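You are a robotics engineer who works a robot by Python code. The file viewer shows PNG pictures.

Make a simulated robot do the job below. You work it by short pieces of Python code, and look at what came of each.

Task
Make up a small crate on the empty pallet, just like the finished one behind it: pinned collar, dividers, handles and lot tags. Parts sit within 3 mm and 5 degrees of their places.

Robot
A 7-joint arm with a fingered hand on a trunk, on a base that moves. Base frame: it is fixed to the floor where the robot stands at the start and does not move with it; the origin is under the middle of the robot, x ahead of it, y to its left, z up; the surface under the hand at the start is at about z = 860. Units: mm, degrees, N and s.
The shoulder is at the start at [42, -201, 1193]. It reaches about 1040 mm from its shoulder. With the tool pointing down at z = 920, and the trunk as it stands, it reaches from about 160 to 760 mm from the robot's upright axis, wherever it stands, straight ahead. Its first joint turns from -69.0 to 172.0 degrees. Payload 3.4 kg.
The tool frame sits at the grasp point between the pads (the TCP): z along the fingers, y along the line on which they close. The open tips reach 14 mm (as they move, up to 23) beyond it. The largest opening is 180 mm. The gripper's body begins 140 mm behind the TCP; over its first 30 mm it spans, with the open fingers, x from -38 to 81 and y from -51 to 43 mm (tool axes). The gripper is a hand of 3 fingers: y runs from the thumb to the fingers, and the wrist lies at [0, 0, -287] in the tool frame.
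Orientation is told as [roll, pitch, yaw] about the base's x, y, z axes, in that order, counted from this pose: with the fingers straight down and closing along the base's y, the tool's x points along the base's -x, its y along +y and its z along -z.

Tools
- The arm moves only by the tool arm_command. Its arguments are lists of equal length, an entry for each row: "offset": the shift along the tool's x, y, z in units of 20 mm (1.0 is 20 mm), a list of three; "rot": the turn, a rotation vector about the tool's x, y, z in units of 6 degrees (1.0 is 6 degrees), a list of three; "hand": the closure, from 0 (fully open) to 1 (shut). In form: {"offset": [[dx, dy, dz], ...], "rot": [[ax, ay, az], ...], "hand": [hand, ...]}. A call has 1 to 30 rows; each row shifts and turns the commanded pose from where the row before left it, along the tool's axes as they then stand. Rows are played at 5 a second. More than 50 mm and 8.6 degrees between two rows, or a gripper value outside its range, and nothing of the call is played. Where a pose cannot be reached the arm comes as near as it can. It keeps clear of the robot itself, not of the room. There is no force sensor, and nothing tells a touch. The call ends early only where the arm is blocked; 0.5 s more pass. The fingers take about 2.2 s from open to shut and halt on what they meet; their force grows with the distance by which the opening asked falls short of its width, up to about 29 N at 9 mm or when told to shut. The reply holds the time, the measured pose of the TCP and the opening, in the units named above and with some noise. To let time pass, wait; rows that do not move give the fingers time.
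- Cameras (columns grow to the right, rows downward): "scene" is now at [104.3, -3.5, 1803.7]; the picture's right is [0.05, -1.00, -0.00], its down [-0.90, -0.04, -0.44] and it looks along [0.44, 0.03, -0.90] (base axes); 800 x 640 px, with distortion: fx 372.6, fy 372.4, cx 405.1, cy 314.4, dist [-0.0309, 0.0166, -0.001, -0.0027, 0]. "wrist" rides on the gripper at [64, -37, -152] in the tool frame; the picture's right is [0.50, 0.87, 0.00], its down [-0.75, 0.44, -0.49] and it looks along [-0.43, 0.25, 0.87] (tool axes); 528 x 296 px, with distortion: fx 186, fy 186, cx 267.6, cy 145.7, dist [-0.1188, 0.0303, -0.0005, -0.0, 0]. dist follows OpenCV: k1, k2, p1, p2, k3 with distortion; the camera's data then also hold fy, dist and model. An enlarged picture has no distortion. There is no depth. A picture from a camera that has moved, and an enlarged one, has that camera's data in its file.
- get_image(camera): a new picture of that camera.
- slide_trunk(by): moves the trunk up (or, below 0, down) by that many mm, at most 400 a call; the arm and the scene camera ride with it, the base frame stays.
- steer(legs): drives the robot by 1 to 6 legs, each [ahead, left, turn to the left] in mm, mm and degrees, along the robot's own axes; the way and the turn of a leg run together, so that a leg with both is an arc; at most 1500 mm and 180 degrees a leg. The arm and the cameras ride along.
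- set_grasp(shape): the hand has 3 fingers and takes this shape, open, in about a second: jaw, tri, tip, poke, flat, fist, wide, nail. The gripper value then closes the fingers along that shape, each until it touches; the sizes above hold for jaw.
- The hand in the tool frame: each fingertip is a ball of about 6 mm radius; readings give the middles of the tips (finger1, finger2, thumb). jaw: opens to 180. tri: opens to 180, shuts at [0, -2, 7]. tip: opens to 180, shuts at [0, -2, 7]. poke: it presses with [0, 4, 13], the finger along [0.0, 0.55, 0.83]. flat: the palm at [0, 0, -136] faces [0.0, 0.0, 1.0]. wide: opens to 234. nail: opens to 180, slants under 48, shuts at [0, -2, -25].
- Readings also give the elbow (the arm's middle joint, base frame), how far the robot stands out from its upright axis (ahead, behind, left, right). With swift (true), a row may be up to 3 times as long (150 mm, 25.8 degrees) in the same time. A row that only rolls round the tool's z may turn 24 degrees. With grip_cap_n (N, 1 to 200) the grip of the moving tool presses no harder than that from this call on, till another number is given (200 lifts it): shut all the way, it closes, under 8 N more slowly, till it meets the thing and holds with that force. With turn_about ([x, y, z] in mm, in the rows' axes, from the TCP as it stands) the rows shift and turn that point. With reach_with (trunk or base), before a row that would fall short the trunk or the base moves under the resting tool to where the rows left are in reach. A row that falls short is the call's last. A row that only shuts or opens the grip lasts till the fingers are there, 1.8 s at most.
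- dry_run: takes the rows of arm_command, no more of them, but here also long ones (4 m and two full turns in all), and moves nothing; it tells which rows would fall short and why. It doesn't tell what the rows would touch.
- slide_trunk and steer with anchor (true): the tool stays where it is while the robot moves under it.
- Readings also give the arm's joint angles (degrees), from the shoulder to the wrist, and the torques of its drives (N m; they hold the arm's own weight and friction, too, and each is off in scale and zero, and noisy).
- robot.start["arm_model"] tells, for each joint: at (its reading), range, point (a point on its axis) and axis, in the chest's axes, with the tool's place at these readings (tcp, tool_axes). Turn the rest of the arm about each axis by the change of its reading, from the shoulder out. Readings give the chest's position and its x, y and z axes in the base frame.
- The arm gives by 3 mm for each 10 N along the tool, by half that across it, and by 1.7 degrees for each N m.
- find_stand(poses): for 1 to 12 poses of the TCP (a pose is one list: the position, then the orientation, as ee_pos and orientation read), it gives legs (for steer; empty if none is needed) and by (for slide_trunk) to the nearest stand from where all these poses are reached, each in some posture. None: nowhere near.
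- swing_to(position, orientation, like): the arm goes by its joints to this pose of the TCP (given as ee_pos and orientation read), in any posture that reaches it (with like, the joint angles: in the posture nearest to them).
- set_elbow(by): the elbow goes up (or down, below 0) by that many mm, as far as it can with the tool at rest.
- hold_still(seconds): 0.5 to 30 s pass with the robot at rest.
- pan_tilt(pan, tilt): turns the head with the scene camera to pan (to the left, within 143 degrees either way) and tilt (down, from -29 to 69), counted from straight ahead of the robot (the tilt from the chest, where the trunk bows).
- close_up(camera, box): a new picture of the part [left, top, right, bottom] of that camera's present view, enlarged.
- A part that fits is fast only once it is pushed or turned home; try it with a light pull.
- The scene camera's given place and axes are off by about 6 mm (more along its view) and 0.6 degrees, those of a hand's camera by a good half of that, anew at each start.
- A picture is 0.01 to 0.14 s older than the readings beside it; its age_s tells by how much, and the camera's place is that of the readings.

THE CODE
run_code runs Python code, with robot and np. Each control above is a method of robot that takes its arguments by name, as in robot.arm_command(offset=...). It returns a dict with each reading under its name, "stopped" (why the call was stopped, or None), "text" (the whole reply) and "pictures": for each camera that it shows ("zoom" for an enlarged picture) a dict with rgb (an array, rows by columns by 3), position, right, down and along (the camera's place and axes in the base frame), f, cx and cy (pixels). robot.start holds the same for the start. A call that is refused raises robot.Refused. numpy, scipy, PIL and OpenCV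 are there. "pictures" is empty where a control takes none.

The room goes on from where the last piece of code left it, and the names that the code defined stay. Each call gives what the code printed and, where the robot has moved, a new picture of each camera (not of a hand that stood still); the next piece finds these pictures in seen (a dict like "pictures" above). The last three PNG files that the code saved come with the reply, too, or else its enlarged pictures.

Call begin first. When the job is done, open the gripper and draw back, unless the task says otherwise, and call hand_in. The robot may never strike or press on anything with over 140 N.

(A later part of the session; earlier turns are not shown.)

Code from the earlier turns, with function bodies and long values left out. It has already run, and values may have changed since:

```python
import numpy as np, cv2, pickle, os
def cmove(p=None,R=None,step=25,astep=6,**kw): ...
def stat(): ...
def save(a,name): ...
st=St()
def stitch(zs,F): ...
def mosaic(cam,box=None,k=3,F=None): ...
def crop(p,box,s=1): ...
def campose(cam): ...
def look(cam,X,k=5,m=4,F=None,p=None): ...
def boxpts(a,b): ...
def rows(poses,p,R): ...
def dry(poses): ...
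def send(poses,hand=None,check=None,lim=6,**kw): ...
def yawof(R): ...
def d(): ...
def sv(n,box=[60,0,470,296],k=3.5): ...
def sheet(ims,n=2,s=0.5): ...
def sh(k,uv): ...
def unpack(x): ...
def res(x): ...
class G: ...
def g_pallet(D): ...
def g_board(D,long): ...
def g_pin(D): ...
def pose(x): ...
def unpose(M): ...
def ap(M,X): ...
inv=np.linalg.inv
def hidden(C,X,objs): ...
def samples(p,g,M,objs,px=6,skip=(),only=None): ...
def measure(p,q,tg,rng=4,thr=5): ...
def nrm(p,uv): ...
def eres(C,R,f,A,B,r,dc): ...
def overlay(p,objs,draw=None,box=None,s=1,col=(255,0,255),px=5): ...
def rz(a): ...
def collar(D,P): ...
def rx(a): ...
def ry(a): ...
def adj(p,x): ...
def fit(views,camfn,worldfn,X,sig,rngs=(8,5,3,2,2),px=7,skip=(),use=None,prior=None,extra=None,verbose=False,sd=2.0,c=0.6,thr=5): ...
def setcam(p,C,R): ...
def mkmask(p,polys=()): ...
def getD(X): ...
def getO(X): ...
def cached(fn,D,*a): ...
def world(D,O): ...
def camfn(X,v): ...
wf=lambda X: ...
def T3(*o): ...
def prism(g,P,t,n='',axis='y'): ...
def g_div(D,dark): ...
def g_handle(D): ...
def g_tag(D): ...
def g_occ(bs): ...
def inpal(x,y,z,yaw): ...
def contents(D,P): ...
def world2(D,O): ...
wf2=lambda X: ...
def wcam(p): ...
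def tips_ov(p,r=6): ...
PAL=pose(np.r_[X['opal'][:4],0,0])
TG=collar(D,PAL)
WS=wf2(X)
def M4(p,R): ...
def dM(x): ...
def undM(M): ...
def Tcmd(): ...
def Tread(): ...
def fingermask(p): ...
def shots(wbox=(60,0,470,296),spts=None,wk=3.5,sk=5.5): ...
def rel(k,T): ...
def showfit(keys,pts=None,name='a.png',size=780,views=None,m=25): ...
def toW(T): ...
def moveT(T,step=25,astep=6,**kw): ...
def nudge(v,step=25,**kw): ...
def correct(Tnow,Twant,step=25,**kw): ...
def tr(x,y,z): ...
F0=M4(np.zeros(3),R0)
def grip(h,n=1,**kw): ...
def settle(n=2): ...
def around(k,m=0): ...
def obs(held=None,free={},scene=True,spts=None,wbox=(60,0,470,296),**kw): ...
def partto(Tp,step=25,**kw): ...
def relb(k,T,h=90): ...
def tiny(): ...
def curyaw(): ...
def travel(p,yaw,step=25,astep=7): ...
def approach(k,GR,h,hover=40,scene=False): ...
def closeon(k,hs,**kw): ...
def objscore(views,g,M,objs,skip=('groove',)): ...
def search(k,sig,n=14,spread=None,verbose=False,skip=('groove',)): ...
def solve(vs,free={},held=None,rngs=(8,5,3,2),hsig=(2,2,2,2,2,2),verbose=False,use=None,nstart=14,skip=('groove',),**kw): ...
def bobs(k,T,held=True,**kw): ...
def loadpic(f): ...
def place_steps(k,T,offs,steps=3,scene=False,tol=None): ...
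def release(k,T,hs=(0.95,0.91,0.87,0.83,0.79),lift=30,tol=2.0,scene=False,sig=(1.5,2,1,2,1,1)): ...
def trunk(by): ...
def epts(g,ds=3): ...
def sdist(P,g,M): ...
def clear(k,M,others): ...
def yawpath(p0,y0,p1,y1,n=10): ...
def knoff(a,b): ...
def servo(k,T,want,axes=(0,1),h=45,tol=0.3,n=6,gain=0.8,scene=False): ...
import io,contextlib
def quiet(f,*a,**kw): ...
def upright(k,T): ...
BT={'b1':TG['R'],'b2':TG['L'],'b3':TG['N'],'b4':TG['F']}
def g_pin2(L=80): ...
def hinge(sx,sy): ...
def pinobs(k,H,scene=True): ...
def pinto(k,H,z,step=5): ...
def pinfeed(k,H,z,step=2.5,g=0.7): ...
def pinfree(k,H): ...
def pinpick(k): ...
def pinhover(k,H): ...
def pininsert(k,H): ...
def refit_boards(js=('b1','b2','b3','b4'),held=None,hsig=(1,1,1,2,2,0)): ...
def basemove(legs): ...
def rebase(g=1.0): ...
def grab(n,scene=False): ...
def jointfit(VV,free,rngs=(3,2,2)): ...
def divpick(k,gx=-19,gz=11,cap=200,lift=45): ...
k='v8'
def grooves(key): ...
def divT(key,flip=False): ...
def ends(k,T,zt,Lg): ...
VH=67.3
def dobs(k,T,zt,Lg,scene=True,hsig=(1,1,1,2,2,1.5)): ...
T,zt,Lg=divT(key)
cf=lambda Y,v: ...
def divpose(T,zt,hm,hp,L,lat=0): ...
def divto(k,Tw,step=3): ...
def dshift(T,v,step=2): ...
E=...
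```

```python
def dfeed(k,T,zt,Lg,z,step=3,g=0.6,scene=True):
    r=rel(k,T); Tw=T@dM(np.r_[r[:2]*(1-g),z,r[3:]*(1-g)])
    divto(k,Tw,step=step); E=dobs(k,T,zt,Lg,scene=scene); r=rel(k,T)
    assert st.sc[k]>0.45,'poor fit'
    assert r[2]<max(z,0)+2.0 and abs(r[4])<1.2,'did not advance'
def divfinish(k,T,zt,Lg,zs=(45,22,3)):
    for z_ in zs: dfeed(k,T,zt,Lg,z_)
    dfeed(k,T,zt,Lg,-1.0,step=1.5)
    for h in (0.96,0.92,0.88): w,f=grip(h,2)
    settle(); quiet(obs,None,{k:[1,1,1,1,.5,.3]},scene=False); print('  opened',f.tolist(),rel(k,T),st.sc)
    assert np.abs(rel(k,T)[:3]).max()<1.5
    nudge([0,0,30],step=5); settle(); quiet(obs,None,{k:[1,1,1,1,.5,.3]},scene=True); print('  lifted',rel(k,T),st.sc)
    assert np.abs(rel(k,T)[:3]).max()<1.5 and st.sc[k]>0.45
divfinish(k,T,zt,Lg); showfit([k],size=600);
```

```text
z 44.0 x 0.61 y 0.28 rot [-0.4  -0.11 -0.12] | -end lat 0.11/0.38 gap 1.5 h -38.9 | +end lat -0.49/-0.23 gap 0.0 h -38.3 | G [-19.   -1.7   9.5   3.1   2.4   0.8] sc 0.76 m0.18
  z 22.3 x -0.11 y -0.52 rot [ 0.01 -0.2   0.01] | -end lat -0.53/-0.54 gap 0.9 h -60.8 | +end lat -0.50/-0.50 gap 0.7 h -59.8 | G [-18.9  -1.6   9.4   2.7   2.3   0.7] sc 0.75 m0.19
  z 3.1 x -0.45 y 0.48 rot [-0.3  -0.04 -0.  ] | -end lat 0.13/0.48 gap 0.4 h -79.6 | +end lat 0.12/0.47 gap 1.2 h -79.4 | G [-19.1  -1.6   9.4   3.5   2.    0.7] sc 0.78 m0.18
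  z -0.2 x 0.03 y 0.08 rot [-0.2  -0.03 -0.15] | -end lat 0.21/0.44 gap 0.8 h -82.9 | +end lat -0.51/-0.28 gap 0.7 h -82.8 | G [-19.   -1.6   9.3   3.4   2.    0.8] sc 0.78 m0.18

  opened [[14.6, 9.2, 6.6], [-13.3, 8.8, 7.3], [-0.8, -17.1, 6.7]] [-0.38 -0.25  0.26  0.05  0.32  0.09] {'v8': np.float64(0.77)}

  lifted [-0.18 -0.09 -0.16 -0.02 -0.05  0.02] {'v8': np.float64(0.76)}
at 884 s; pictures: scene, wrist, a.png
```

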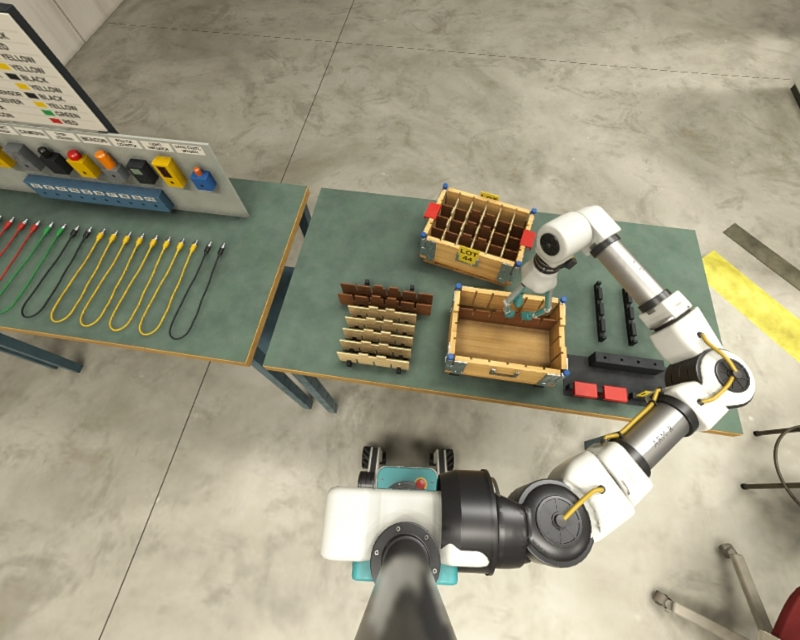

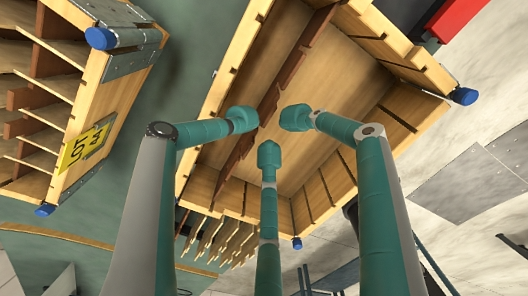

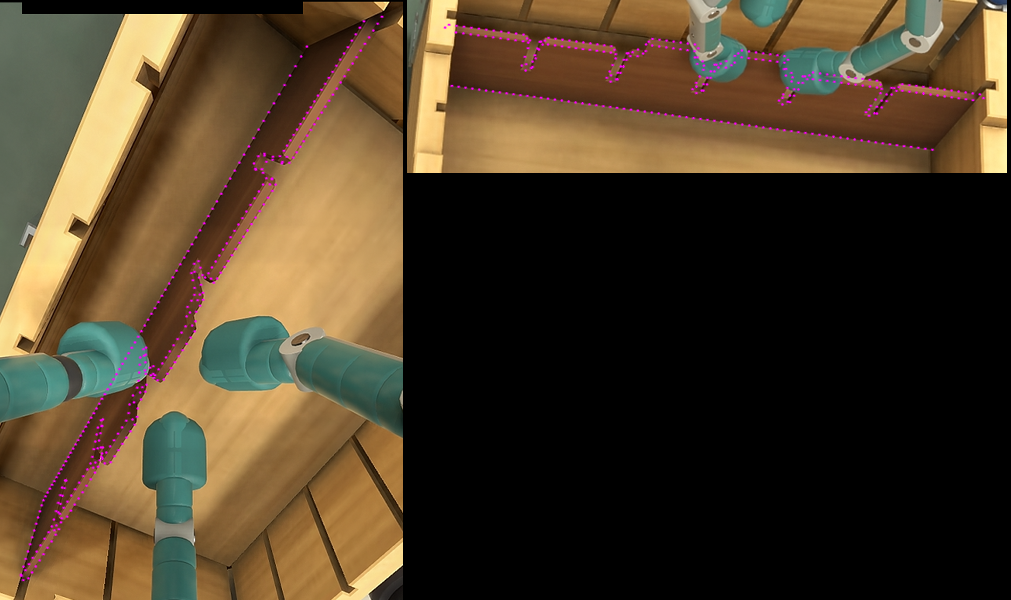

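```python
def diventer(k,T,zt,Lg,L,lead=1):
    hs=(9,2.5) if lead==1 else (2.5,9); o=1-lead
    divto(k,divpose(T,zt,hs[0]+1,hs[1]+1,L)); E=dobs(k,T,zt,Lg)
    for i in range(6):
        assert st.sc[k]>0.45
        if abs(E[lead,0])<0.42 and abs(E[o,0])<0.9 and abs(E[1,2]-E[0,2])<2.0 and E[o,3]-E[lead,3]>3: break
        if abs(E[0,0]-E[1,0])>0.7 or abs(E[o,3]-E[lead,3]-6.5)>3 or abs(rel(k,T)[3])>0.7: divto(k,divpose(T,zt,hs[0],hs[1],L))
        else: dshift(T,[0.7*(E[1,2]-E[0,2])/2,-0.8*E[lead,0],0])
        E=dobs(k,T,zt,Lg)
    else: raise RuntimeError('not aligned')
    G0=st.G.copy(); h0=E[:,3].copy(); dz=-(E[o,3]-1.8)
    dshift(T,[0.4*(E[1,2]-E[0,2])/2,-0.5*E[lead,0],dz],step=1.5); E=dobs(k,T,zt,Lg)
    assert st.sc[k]>0.45 and abs(undM(inv(G0)@st.G)[4])<0.5 and E[lead,3]<-1.5,'lead corner not in'
    for i in range(4):
        if abs(E[o,0])<0.5: break
        Tw=T@tr((2*lead-1)*L,0,0); a=np.degrees((E[o,0]-E[lead,0]*0)/(2*L))*(2*lead-1)*0.8
        divto(k,Tw@pose([0,0,0,a])@inv(Tw)@WS[k][1],step=1); E=dobs(k,T,zt,Lg)
    G0=st.G.copy()
    dshift(T,[0.4*(E[1,2]-E[0,2])/2,-0.4*E[o,0],-E[o,3]-5.5],step=1.5); E=dobs(k,T,zt,Lg)
    assert st.sc[k]>0.45 and abs(undM(inv(G0)@st.G)[4])<0.5 and E[:,3].max()<-3,'second corner not in'
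    return E
def dark(k,key):
    T,zt,Lg=divT(key)
    divpick(k)
    nudge([0,0,1105-st.cp[2]],step=15); cmove([T[0,3]+10,250,1105],step=18); partto(T@tr(0,0,115),step=18); partto(T@tr(0,0,zt+VH+16),step=6); settle()
    E=dobs(k,T,zt,Lg,hsig=(1.5,1.5,1.5,3,3,2)); assert st.sc[k]>0.5
    diventer(k,T,zt,Lg,140)
    divto(k,divpose(T,zt,-18,-18,140),step=2); E=dobs(k,T,zt,Lg)
    divfinish(k,T,zt,Lg,zs=(40,20,3))
k='v7'; key='D1'; T,zt,Lg=divT(key); dark(k,key); tiny()
```

```text
part [ 0.34  0.05 -0.04  0.09 -0.04 -0.01] {'v7': np.float64(0.77)}

  at [ 0.25 -0.32 -0.19  0.08  0.2  -0.17]
  closed 1.4 [[3.2, 4.9, 5.9], [-3.2, 5.2, 6.1], [-0.7, -6.6, 6.9]]
fit med 0.20 inl 0.90 true-cmd [ 0.84 -0.43 -1.99 -0.51  0.11  0.31] {'v7': ' w:n430/inl0.88 s:n261/inl0.94'}
  score {'v7': np.float64(0.8)}
  G [-18.91  -0.94  10.23   1.19   1.1    0.34]
  z 88.1 x 0.61 y -1.43 rot [-0.42  1.23  0.23] | -end lat -2.48/-2.48 gap -0.0 h 18.5 | +end lat -1.38/-1.38 gap 1.7 h 12.5 | G [-19.2  -0.9  10.4   1.6   1.9   0.5] sc 0.76 m0.19
  z 80.3 x 1.28 y -0.88 rot [-0.35  1.18 -0.28] | -end lat -0.59/-0.59 gap 0.7 h 10.6 | +end lat -1.98/-1.98 gap 0.9 h 4.9 | G [-19.2  -0.9  10.4   1.6   1.9   0.5] sc 0.78 m0.18
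  z 77.8 x 1.86 y 0.69 rot [0.2  1.23 0.22] | -end lat 0.37/0.37 gap 1.2 h 8.2 | +end lat 1.47/1.47 gap 0.4 h 2.2 | G [-19.2  -0.9  10.4   1.7   1.9   0.5] sc 0.77 m0.18
  z 78.4 x 1.72 y -0.60 rot [ 0.26  1.2  -0.28] | -end lat 0.38/0.38 gap 1.1 h 8.7 | +end lat -0.95/-0.95 gap 0.5 h 2.9 | G [-19.2  -0.9  10.4   1.6   1.9   0.5] sc 0.78 m0.18
  z 78.7 x 2.00 y 0.20 rot [-0.27  1.59  0.22] | -end lat -0.66/-0.66 gap 1.0 h 10.0 | +end lat 0.41/0.41 gap 0.7 h 2.2 | G [-19.2  -0.9  10.5   1.6   1.9   0.5] sc 0.78 m0.18
  z 69.8 x 1.25 y -0.43 rot [-0.26  1.6   0.22] | -end lat -1.29/-1.29 gap 0.2 h 1.1 | +end lat -0.20/-0.17 gap 1.5 h -6.7 | G [-19.2  -0.9  10.4   1.7   1.9   0.5] sc 0.76 m0.19
  z 69.9 x 1.22 y -0.46 rot [-0.27  1.6   0.22] | -end lat -1.30/-1.30 gap 0.2 h 1.2 | +end lat -0.26/-0.23 gap 1.5 h -6.6 | G [-19.2  -0.9  10.4   1.7   1.9   0.5] sc 0.76 m0.19
  z 69.3 x 0.78 y 0.24 rot [-0.18  1.56 -0.21] | -end lat 0.56/0.56 gap -0.2 h 0.6 | +end lat -0.49/-0.47 gap 1.9 h -7.1 | G [-19.2  -0.8  10.4   1.6   1.9   0.4] sc 0.75 m0.19
  z 69.8 x 1.38 y 0.32 rot [-0.19  1.62 -0.24] | -end lat 0.71/0.71 gap 0.3 h 1.2 | +end lat -0.50/-0.48 gap 1.4 h -6.7 | G [-19.2  -0.9  10.5   1.7   1.9   0.5] sc 0.77 m0.19
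  z 69.8 x 1.42 y 0.29 rot [-0.19  1.6  -0.23] | -end lat 0.65/0.65 gap 0.4 h 1.2 | +end lat -0.49/-0.47 gap 1.3 h -6.7 | G [-19.2  -0.9  10.4   1.7   1.9   0.4] sc 0.76 m0.19
  z 63.5 x 1.26 y 0.56 rot [-0.29  1.99 -0.1 ] | -end lat 0.49/0.51 gap -0.2 h -4.2 | +end lat -0.04/0.03 gap 2.0 h -13.9 | G [-19.1  -0.8  10.6   1.8   2.3   0.3] sc 0.76 m0.24
  z 53.3 x 0.81 y -0.41 rot [ 0.47  6.13 -0.18] | -end lat 0.54/0.50 gap -4.8 h -3.9 | +end lat -0.23/-0.51 gap 8.0 h -33.8 | G [-18.9  -0.9  12.5   1.5   8.6   0.9] sc 0.76 m0.28
  z 41.0 x 2.98 y 0.48 rot [-0.64  8.65 -0.77] | -end lat 1.78/1.88 gap -4.7 h -9.8 | +end lat -2.19/-1.65 gap 9.5 h -51.8 | G [-19.2  -1.   14.2   1.9  14.7   1.8] sc 0.4 m0.43
Traceback (most recent call last):
  File "code93", line 31, in <module>
    k='v7'; key='D1'; T,zt,Lg=divT(key); dark(k,key); tiny()
                                         ~~~~^^^^^^^
  File "code93", line 30, in dark
    divfinish(k,T,zt,Lg,zs=(40,20,3))
    ~~~~~~~~~^^^^^^^^^^^^^^^^^^^^^^^^
  File "code92", line 8, in divfinish
    for z_ in zs: dfeed(k,T,zt,Lg,z_)
                  ~~~~~^^^^^^^^^^^^^^
  File "code92", line 5, in dfeed
    assert st.sc[k]>0.45,'poor fit'
           ^^^^^^^^^^^^^
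AssertionError: poor fit
at 933 s; pictures: scene, wrist, 3471_zoom.png, 3472_zoom.png, 3474_zoom.png
```

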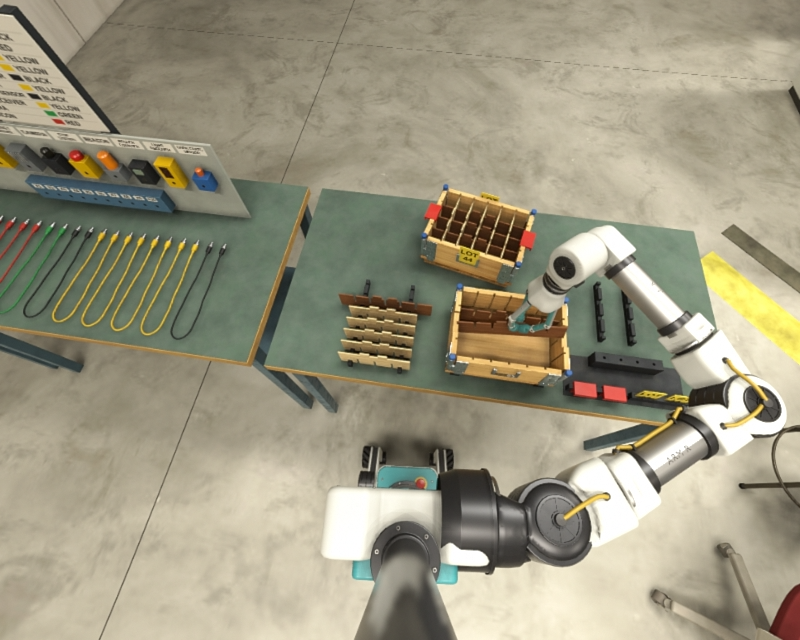

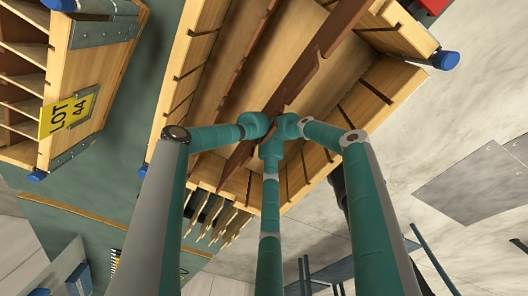

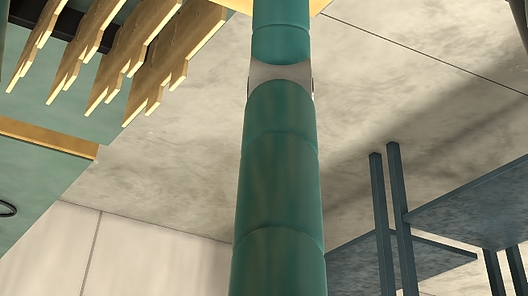

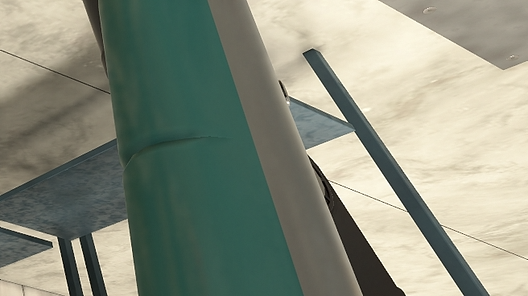

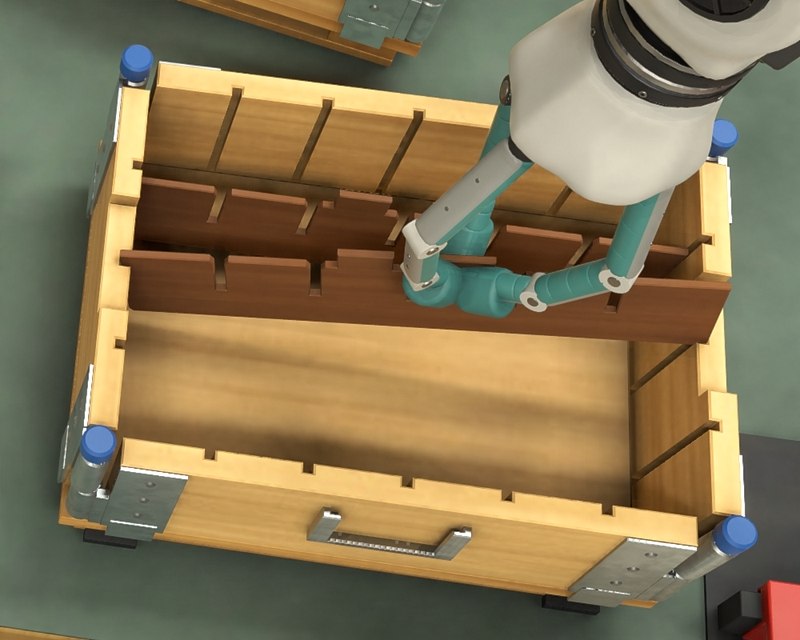

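```python
stat(); print(st.r['fingertips'])
solve(st.raw,{j:[1,1.5,.5,1.5,.3,.3] for j in BT},k,hsig=(2,2,3,3,5,2),nstart=40)
for j in BT: print(j,rel(j,BT[j]))
print(rel(k,T),ends(k,T,zt,Lg),undM(st.G@F0))
a=showfit([k,'b1','b2'],size=780,name=None)
b=showfit([k,'b1'],pts=ap(T,[[-120,-15,0],[-160,15,60]]),size=500,name=None,m=10)
save(sheet([a,b],1,1),'a.png')
```

```text
pos [ 491.9  -12.  1033.1] ori [1.4, -6.0, 84.5] meas-cmd [2.45 3.13 3.6 ] w 2.3 J [86.4, 67.1, -80.4, 104.8, -85.2, 92.5, 43.0] T [17.31, 3.41, 9.46, -1.92, -1.09, 1.14, -0.04]
[[1.6, 5.2, 5.1], [-4.4, 5.2, 7.2], [-0.1, -4.2, 6.3]]
fit med 0.23 inl 0.81 true-cmd [ 2.17  3.1   4.02 -0.3  -0.11  0.47] {'b1': ' w:n102/inl0.80 s:n66/inl0.59', 'b2': ' w:n111/inl0.86 s:n239/inl0.87', 'b3': ' w:n256/inl0.85 s:n382/inl0.90', 'b4': ' w:n249/inl0.96 s:n125/inl0.88', 'v7': ' w:n411/inl0.91 s:n272/inl0.90'}
  score {'b1': np.float64(0.22), 'b2': np.float64(0.63), 'b3': np.float64(0.72), 'b4': np.float64(0.62), 'v7': np.float64(0.73)}
b1 [ 0.15 -0.67 -0.09  0.84 -0.12 -0.05]
b2 [ 0.41 -2.72 -0.05  2.19  0.1  -0.02]
b3 [-2.78 -0.46 -0.05  0.13  0.03  0.07]
b4 [ 1.43  0.49 -0.15  0.34 -0.13 -0.01]
[ 2.38  0.24 40.51 -0.29 11.24 -0.23] [[  0.57   0.58  -7.27  -3.51]
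 [ -0.71  -0.43  14.22 -58.09]] [-18.45  -1.09  14.85   1.59  17.24   1.33]
at 933 s; pictures: a.png
```

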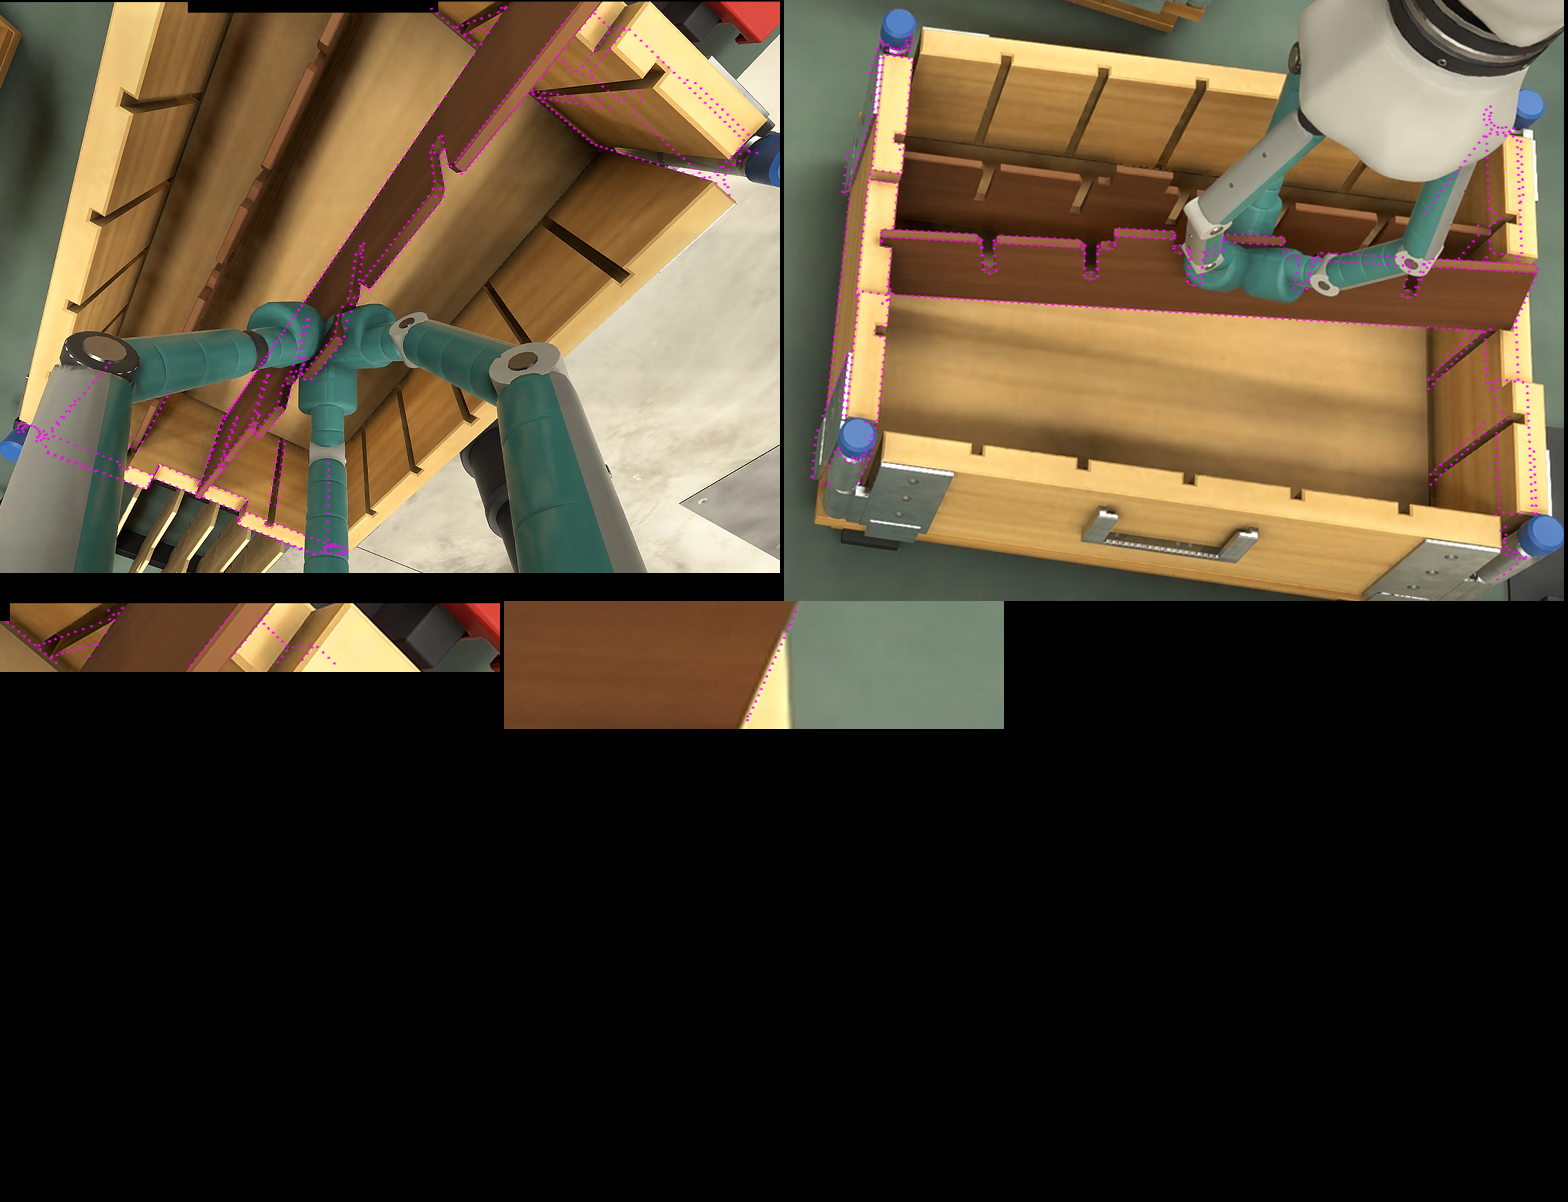

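```python
def wide(k,hsig=(2,2,3,3,5,2),bs=(1.5,2,.5,2,.3,.3)):
    vs=shots((60,0,470,296),ap(inv(st.B),ap(PAL,boxpts([-125,-175,-10],[230,175,110])))); st.raw=vs
    stat_only=lambda j: not j.startswith('pin') and j not in placed
    with contextlib.redirect_stdout(io.StringIO()): solve(vs,{j:list(bs) for j in BT},k,hsig=hsig,nstart=30,use=stat_only)
    for j in BT: print('  ',j,'top',rel(j,BT[j]),'bot',relb(j,BT[j])[:3],st.sc[j])
    if k: print('  ',k,rel(k,T),ends(k,T,zt,Lg).round(1).tolist(),'G',undM(st.G@F0).round(1),st.sc[k],'med %.2f'%st.info['med'])
placed=['v8']
nudge([0,1.5,4],step=1); settle(); print(st.r['joint torques'],d())
M=WS[k][1]; pv=tr(*ap(M,[-138,0,-65]))@pose([0,0,0,83.74])
for i in range(1,3):
    Tn=tr(0,1.0,0)@pv@pose([0,0,0,0,0,-2])@inv(pv)
    correct(np.eye(4),Tn,step=1.5,astep=0.7); settle(); print(st.r['joint torques'],d())
WS['b1']=(WS['b1'][0],BT['b1']@tr(0,0,-90)@pose([0,1,0,0,-1,0])@tr(0,0,90))
wide(k); showfit([k,'b1','b2','b3','b4'],size=780);
```

```text
[20.78, 2.46, 12.55, -1.02, -0.05, 0.61, 0.0] [ 2.15  1.53  0.5  -0.4   0.06  0.29]
[20.52, 2.81, 13.09, -0.7, 0.28, 0.4, 0.01] [ 2.85  0.33 -0.87 -0.38  0.17  0.21]
[20.07, 2.14, 13.28, -1.03, 0.32, 0.14, -0.05] [ 2.77 -0.02  0.18 -0.38  0.19  0.51]
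   b1 top [ 0.    7.01 -0.09 -4.21  0.04  0.01] bot [-0.06  0.41  0.15] 0.58
   b2 top [ 0.42 -3.36  0.16  2.31  0.04 -0.03] bot [0.36 0.27 0.23] 0.63
   b3 top [-3.27 -0.41 -0.15  0.12 -0.02  0.06] bot [-3.24 -0.22 -0.15] 0.77
   b4 top [ 3.4   0.39 -0.13  0.41 -0.03  0.04] bot [ 3.45  1.03 -0.13] 0.71
   v7 [-0.38 -0.32 50.33  0.42  7.36 -0.19] [[0.6, 0.6, -7.1, -3.8], [-0.2, -0.5, 10.9, -39.7]] G [-18.   -1.   15.1   1.2  17.3   1.2] 0.75 med 0.18
at 939 s; pictures: scene, wrist, a.png
```

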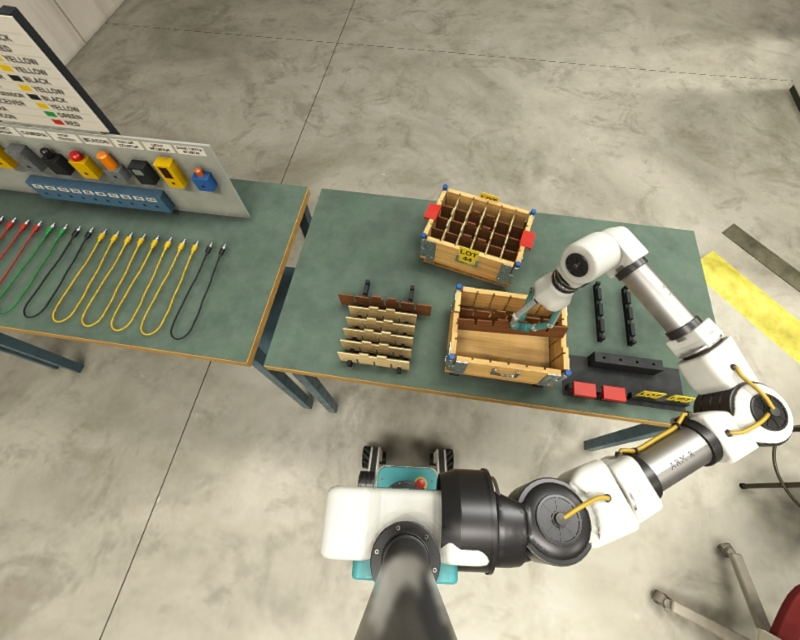

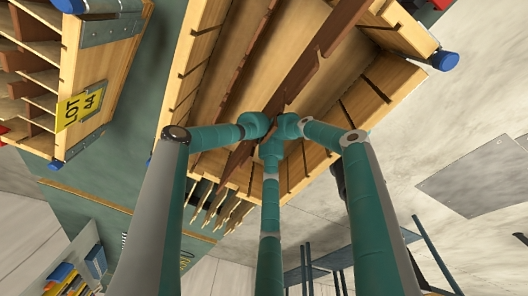

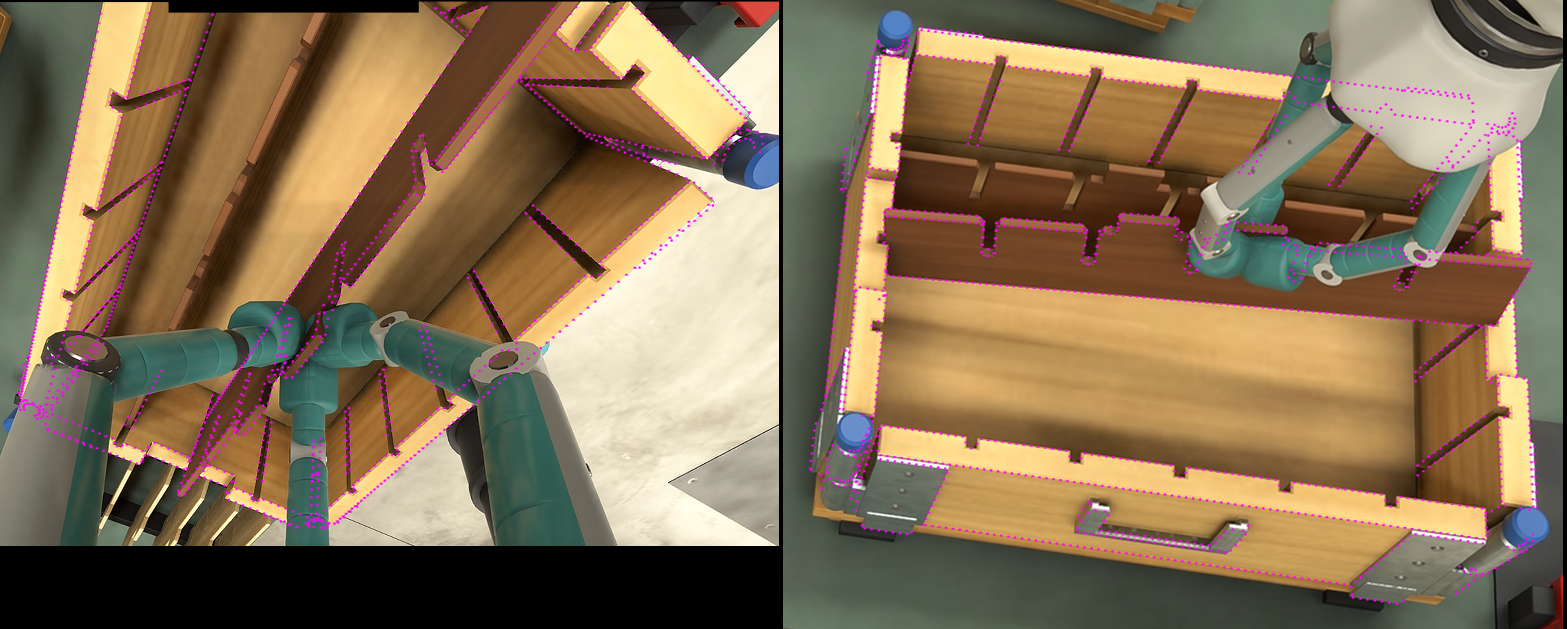

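```python
VH=65.0
T,zt,Lg=divT(key); print(undM(inv(TG[key])@T),zt,Lg); print(ends(k,T,zt,Lg))
nudge([0,0,3.5],step=1); settle()
M=tr(0,0,3.5)@WS[k][1]; pv=tr(*ap(M,[-140,0,-65]))@pose([0,0,0,83.74])
Tn=tr(0,1.0,0)@pv@pose([0,0,0,0,0,-4])@inv(pv)
correct(np.eye(4),Tn,step=1.5,astep=0.7); settle(); print(st.r['joint torques'],d())
wide(k); T,zt,Lg=divT(key); print(undM(inv(TG[key])@T),zt,Lg); print(ends(k,T,zt,Lg)); tiny()
```

```text
[-4.62 -0.21 -0.    0.    0.   -0.08] 5.626352229798158 142.66466568554713
[[  0.39   0.38  -0.28  -1.83]
 [ -0.31  -0.59   7.92 -37.69]]
[20.67, 1.54, 14.2, -0.64, 1.08, -0.3, -0.03] [ 1.64 -0.87 -0.39 -0.39  0.11  0.2 ]
   b1 top [ 0.05  5.87  0.04 -3.6   0.12 -0.06] bot [-0.14  0.22  0.22] 0.62
   b2 top [ 0.41 -3.38  0.16  2.29  0.01 -0.02] bot [0.4  0.21 0.23] 0.62
   b3 top [-3.27 -0.3  -0.14  0.06  0.01  0.06] bot [-3.28 -0.21 -0.14] 0.78
   b4 top [ 3.41  0.36 -0.14  0.39 -0.02  0.02] bot [ 3.44  0.98 -0.13] 0.72
   v7 [ 1.15 -0.71 65.16  0.18 -1.2  -0.  ] [[-0.5, -0.5, 5.2, -8.4], [-0.5, -0.5, 0.2, -2.5]] G [-18.4  -0.8  13.7   1.3  12.7   0.7] 0.76 med 0.19
[-4.11 -0.19 -0.    0.    0.   -0.09] 5.673622426554175 142.13417847364192
[[-0.53 -0.55  4.17 -8.43]
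 [-0.53 -0.54  0.16 -2.57]]
at 943 s; pictures: scene, wrist, a.png
```

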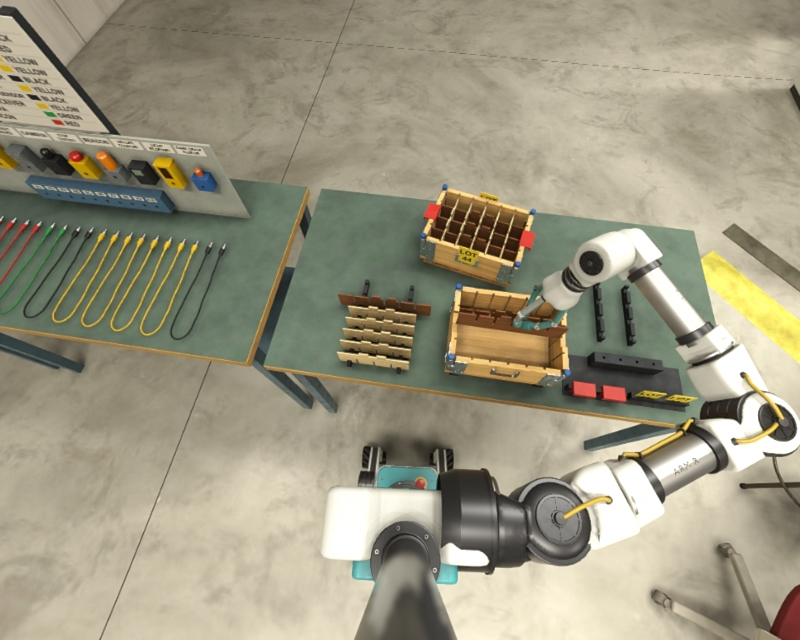

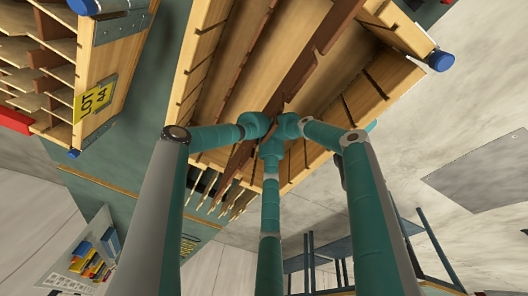

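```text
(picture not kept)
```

```python
WS['v8h']=WS.pop('v8'); hid={j:WS.pop(j) for j in ['v8h','pin1','pin2','pin3','pin4']}
dshift(T,[-1.8,0.4,1.0],step=1); E=dobs(k,T,zt,Lg)
if E[:,2].min()>1.0:
    dshift(T,[0,0,-8],step=1.5); E=dobs(k,T,zt,Lg)
tiny()
```

```text
z 66.2 x -1.26 y -0.11 rot [ 0.04 -1.53 -0.2 ] | -end lat 0.42/0.41 gap 2.7 h -8.2 | +end lat -0.54/-0.54 gap 1.7 h -0.7 | G [-18.5  -0.9  13.6   1.5  12.4   0.9] sc 0.77 m0.21
  z 58.7 x -2.04 y -0.63 rot [ 0.09 -2.15  0.02] | -end lat -0.58/-0.61 gap 2.6 h -17.2 | +end lat -0.48/-0.49 gap 1.8 h -6.7 | G [-18.6  -0.8  13.4   1.4  11.8   0.7] sc 0.77 m0.24
at 947 s; pictures: scene, wrist, a.png
```

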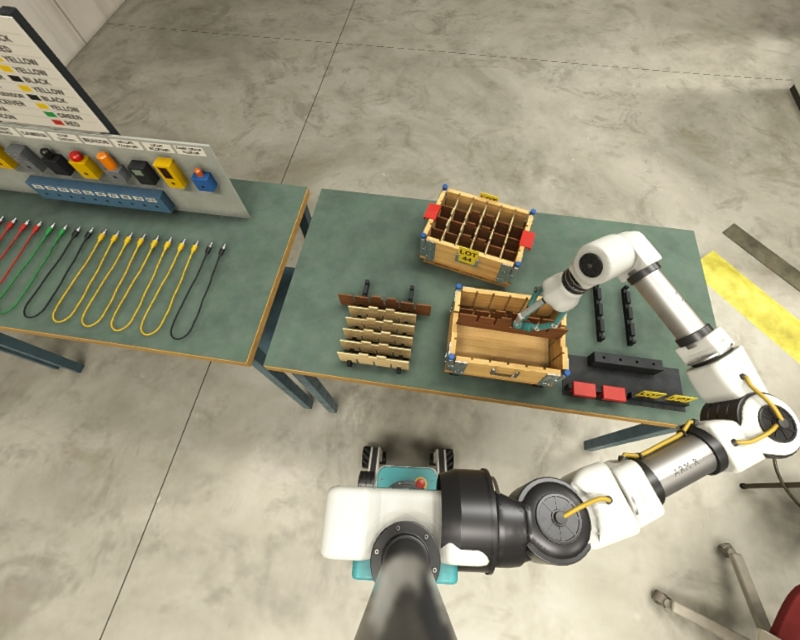

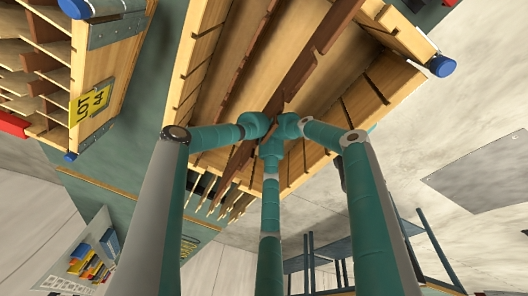

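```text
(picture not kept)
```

```python
for i in range(3):
    r=rel(k,T); G0=st.G.copy()
    Tw=T@dM(np.r_[r[0]+0.75,r[1]*.3,r[2]-13,r[3]*.5,r[4]+0.45,r[5]*.5])
    divto(k,Tw,step=2); E=dobs(k,T,zt,Lg)
    if abs(undM(inv(G0)@st.G)[4])>1.0 or st.sc[k]<.5: print('drag'); break
print(st.r['joint torques']); tiny()
```

```text
z 46.0 x -1.20 y -0.37 rot [ 0.02 -1.71 -0.06] | -end lat -0.19/-0.20 gap 2.9 h -28.8 | +end lat -0.50/-0.50 gap 1.5 h -20.4 | G [-18.6  -0.9  13.4   1.5  11.8   0.8] sc 0.77 m0.27
  z 32.0 x -0.13 y 0.77 rot [-0.82 -0.48 -0.  ] | -end lat -0.15/0.41 gap 2.6 h -39.8 | +end lat -0.15/0.38 gap 1.7 h -37.5 | G [-18.5  -0.9  13.6   2.3  12.5   0.7] sc 0.75 m0.24
  z 18.2 x 1.35 y 0.13 rot [-0.06  0.44 -0.12] | -end lat 0.37/0.42 gap 3.0 h -51.4 | +end lat -0.24/-0.19 gap 1.3 h -53.5 | G [-18.5  -0.9  13.9   2.   13.    0.9] sc 0.76 m0.23
[19.79, 3.15, 13.79, -0.41, 0.86, -0.03, -0.07]
at 956 s; pictures: scene, wrist, a.png
```

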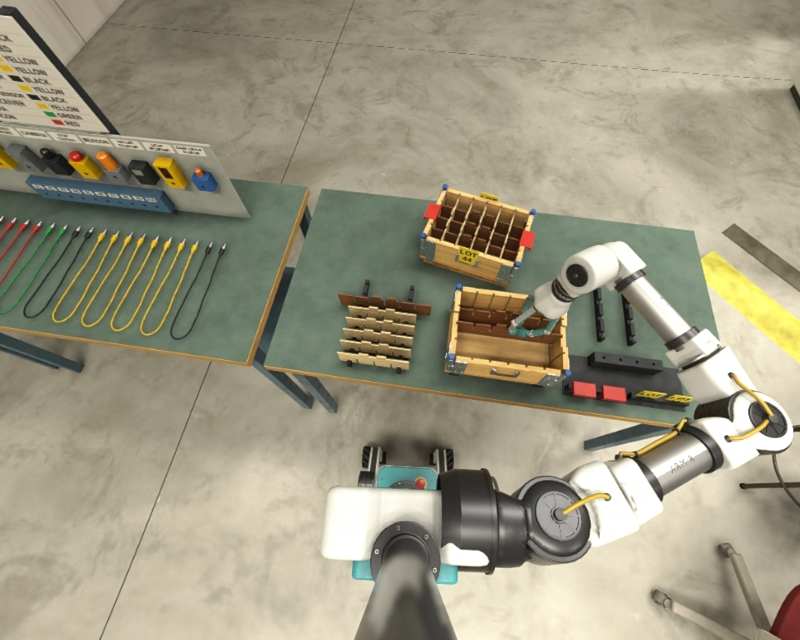

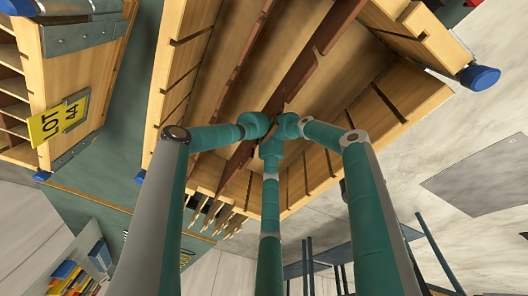

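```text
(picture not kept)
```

```python
for h in (0.96,0.92,0.87): w,f=grip(h,2)
settle(); nudge([0,0,12],step=4); settle()
quiet(obs,None,{k:[2,1,9,1,1.5,.3]},scene=True,nstart=30); print(rel(k,TG[key]),st.sc)
assert rel(k,TG[key])[2]<20 and st.sc[k]>0.5
nudge([0,0,45],step=8); travel([470,-215,1075],83.74); settle()
WS['v8']=hid['v8h']
def survey(extra={}):
    vs=shots((60,0,470,296),ap(inv(st.B),ap(PAL,boxpts([-125,-175,-10],[230,175,110])))); st.raw=vs
    fr={j:[1,1.5,.4,1.5,.2,.3] for j in BT}; fr.update(extra)
    with contextlib.redirect_stdout(io.StringIO()): solve(vs,fr,None,nstart=24)
    for j in BT: print('  ',j,'top',rel(j,BT[j]),'bot',relb(j,BT[j])[:3],st.sc[j])
    for j in extra: print('  ',j,rel(j,TG[KEY[j]]),st.sc[j])
KEY={'v8':'D2','v7':'D1','v6':'D0'}
survey({'v8':[2,1,2,1,1,.3],'v7':[2,1,2,1,1,.3]}); showfit(['v7','v8','b1','b2','b3','b4'],size=700);
```

```text
[-2.17  1.02 10.07 -2.29  0.07 -0.08] {'v7': np.float64(0.34)}
Traceback (most recent call last):
  File "code99", line 5, in <module>
    assert rel(k,TG[key])[2]<20 and st.sc[k]>0.5
           ^^^^^^^^^^^^^^^^^^^^^^^^^^^^^^^^^^^^^
AssertionError
at 961 s; pictures: scene, wrist, 3626_zoom.png, 3627_zoom.png, 3629_zoom.png
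```

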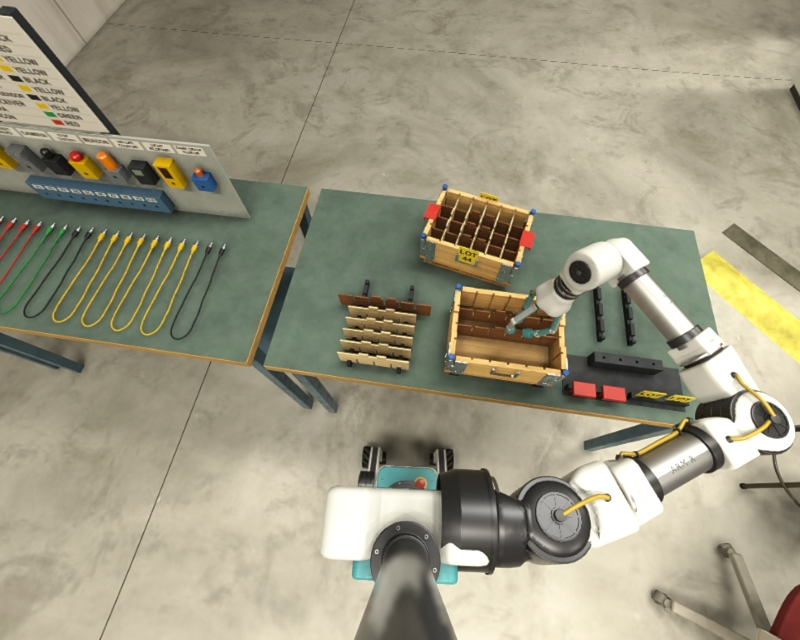

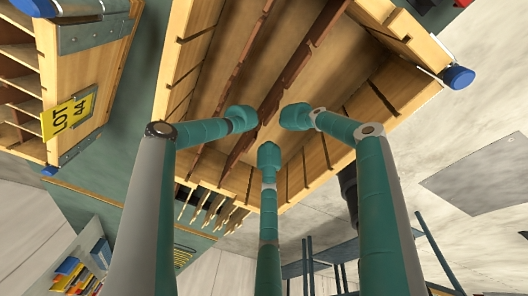

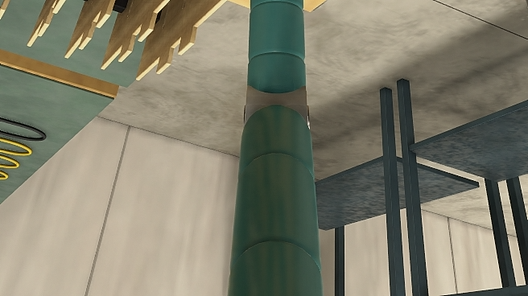

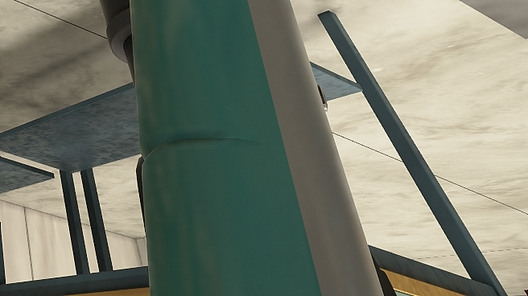

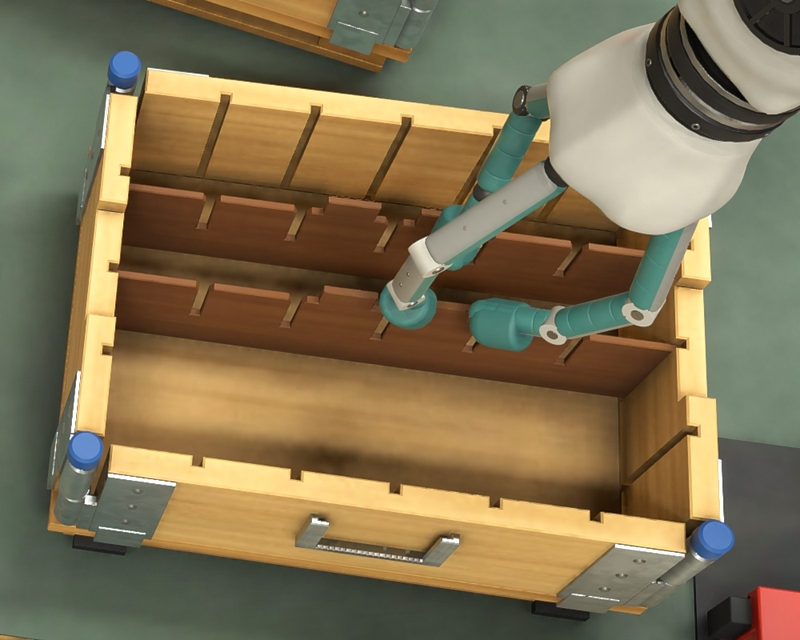

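```python
tiny()
nudge([0,0,45],step=8); travel([470,-215,1075],83.74); settle()
WS['v8']=(hid['v8h'][0],TG['D2']@tr(-1.5,0,0)); WS['v7']=(WS['v7'][0],TG['D1']@tr(-1.5,0,0))
def survey(extra={}):
    vs=shots((60,0,470,296),ap(inv(st.B),ap(PAL,boxpts([-125,-175,-10],[230,175,110])))); st.raw=vs
    fr={j:[1,1.5,.4,1.5,.2,.3] for j in BT}; fr.update(extra)
    with contextlib.redirect_stdout(io.StringIO()): solve(vs,fr,None,nstart=24)
    for j in BT: print('  ',j,'top',rel(j,BT[j]),'bot',relb(j,BT[j])[:3],st.sc[j])
    for j in extra: print('  ',j,rel(j,TG[KEY[j]]),st.sc[j])
KEY={'v8':'D2','v7':'D1','v6':'D0'}
survey({'v8':[2,1,2,1,1,.3],'v7':[2,1,2,1,1,.3]}); showfit(['v7','v8','b1','b2','b3','b4'],size=700);
```

```text
b1 top [ 0.02  2.36 -0.62 -0.84  0.02 -0.02] bot [-0.    1.04 -0.61] 0.68
   b2 top [ 0.47 -2.72 -0.03  1.9   0.01 -0.04] bot [0.46 0.25 0.02] 0.58
   b3 top [-2.94 -0.35 -0.45  0.05 -0.07  0.03] bot [-2.83 -0.28 -0.45] 0.81
   b4 top [ 3.02  0.38 -0.23  0.27  0.02  0.03] bot [ 2.98  0.8  -0.23] 0.53
   v8 [-2.02 -0.37 -0.21 -0.07 -0.22  0.01] 0.73
   v7 [-1.9   0.08 -0.14 -0.08  0.07 -0.14] 0.8
at 969 s; pictures: scene, wrist, a.png
```

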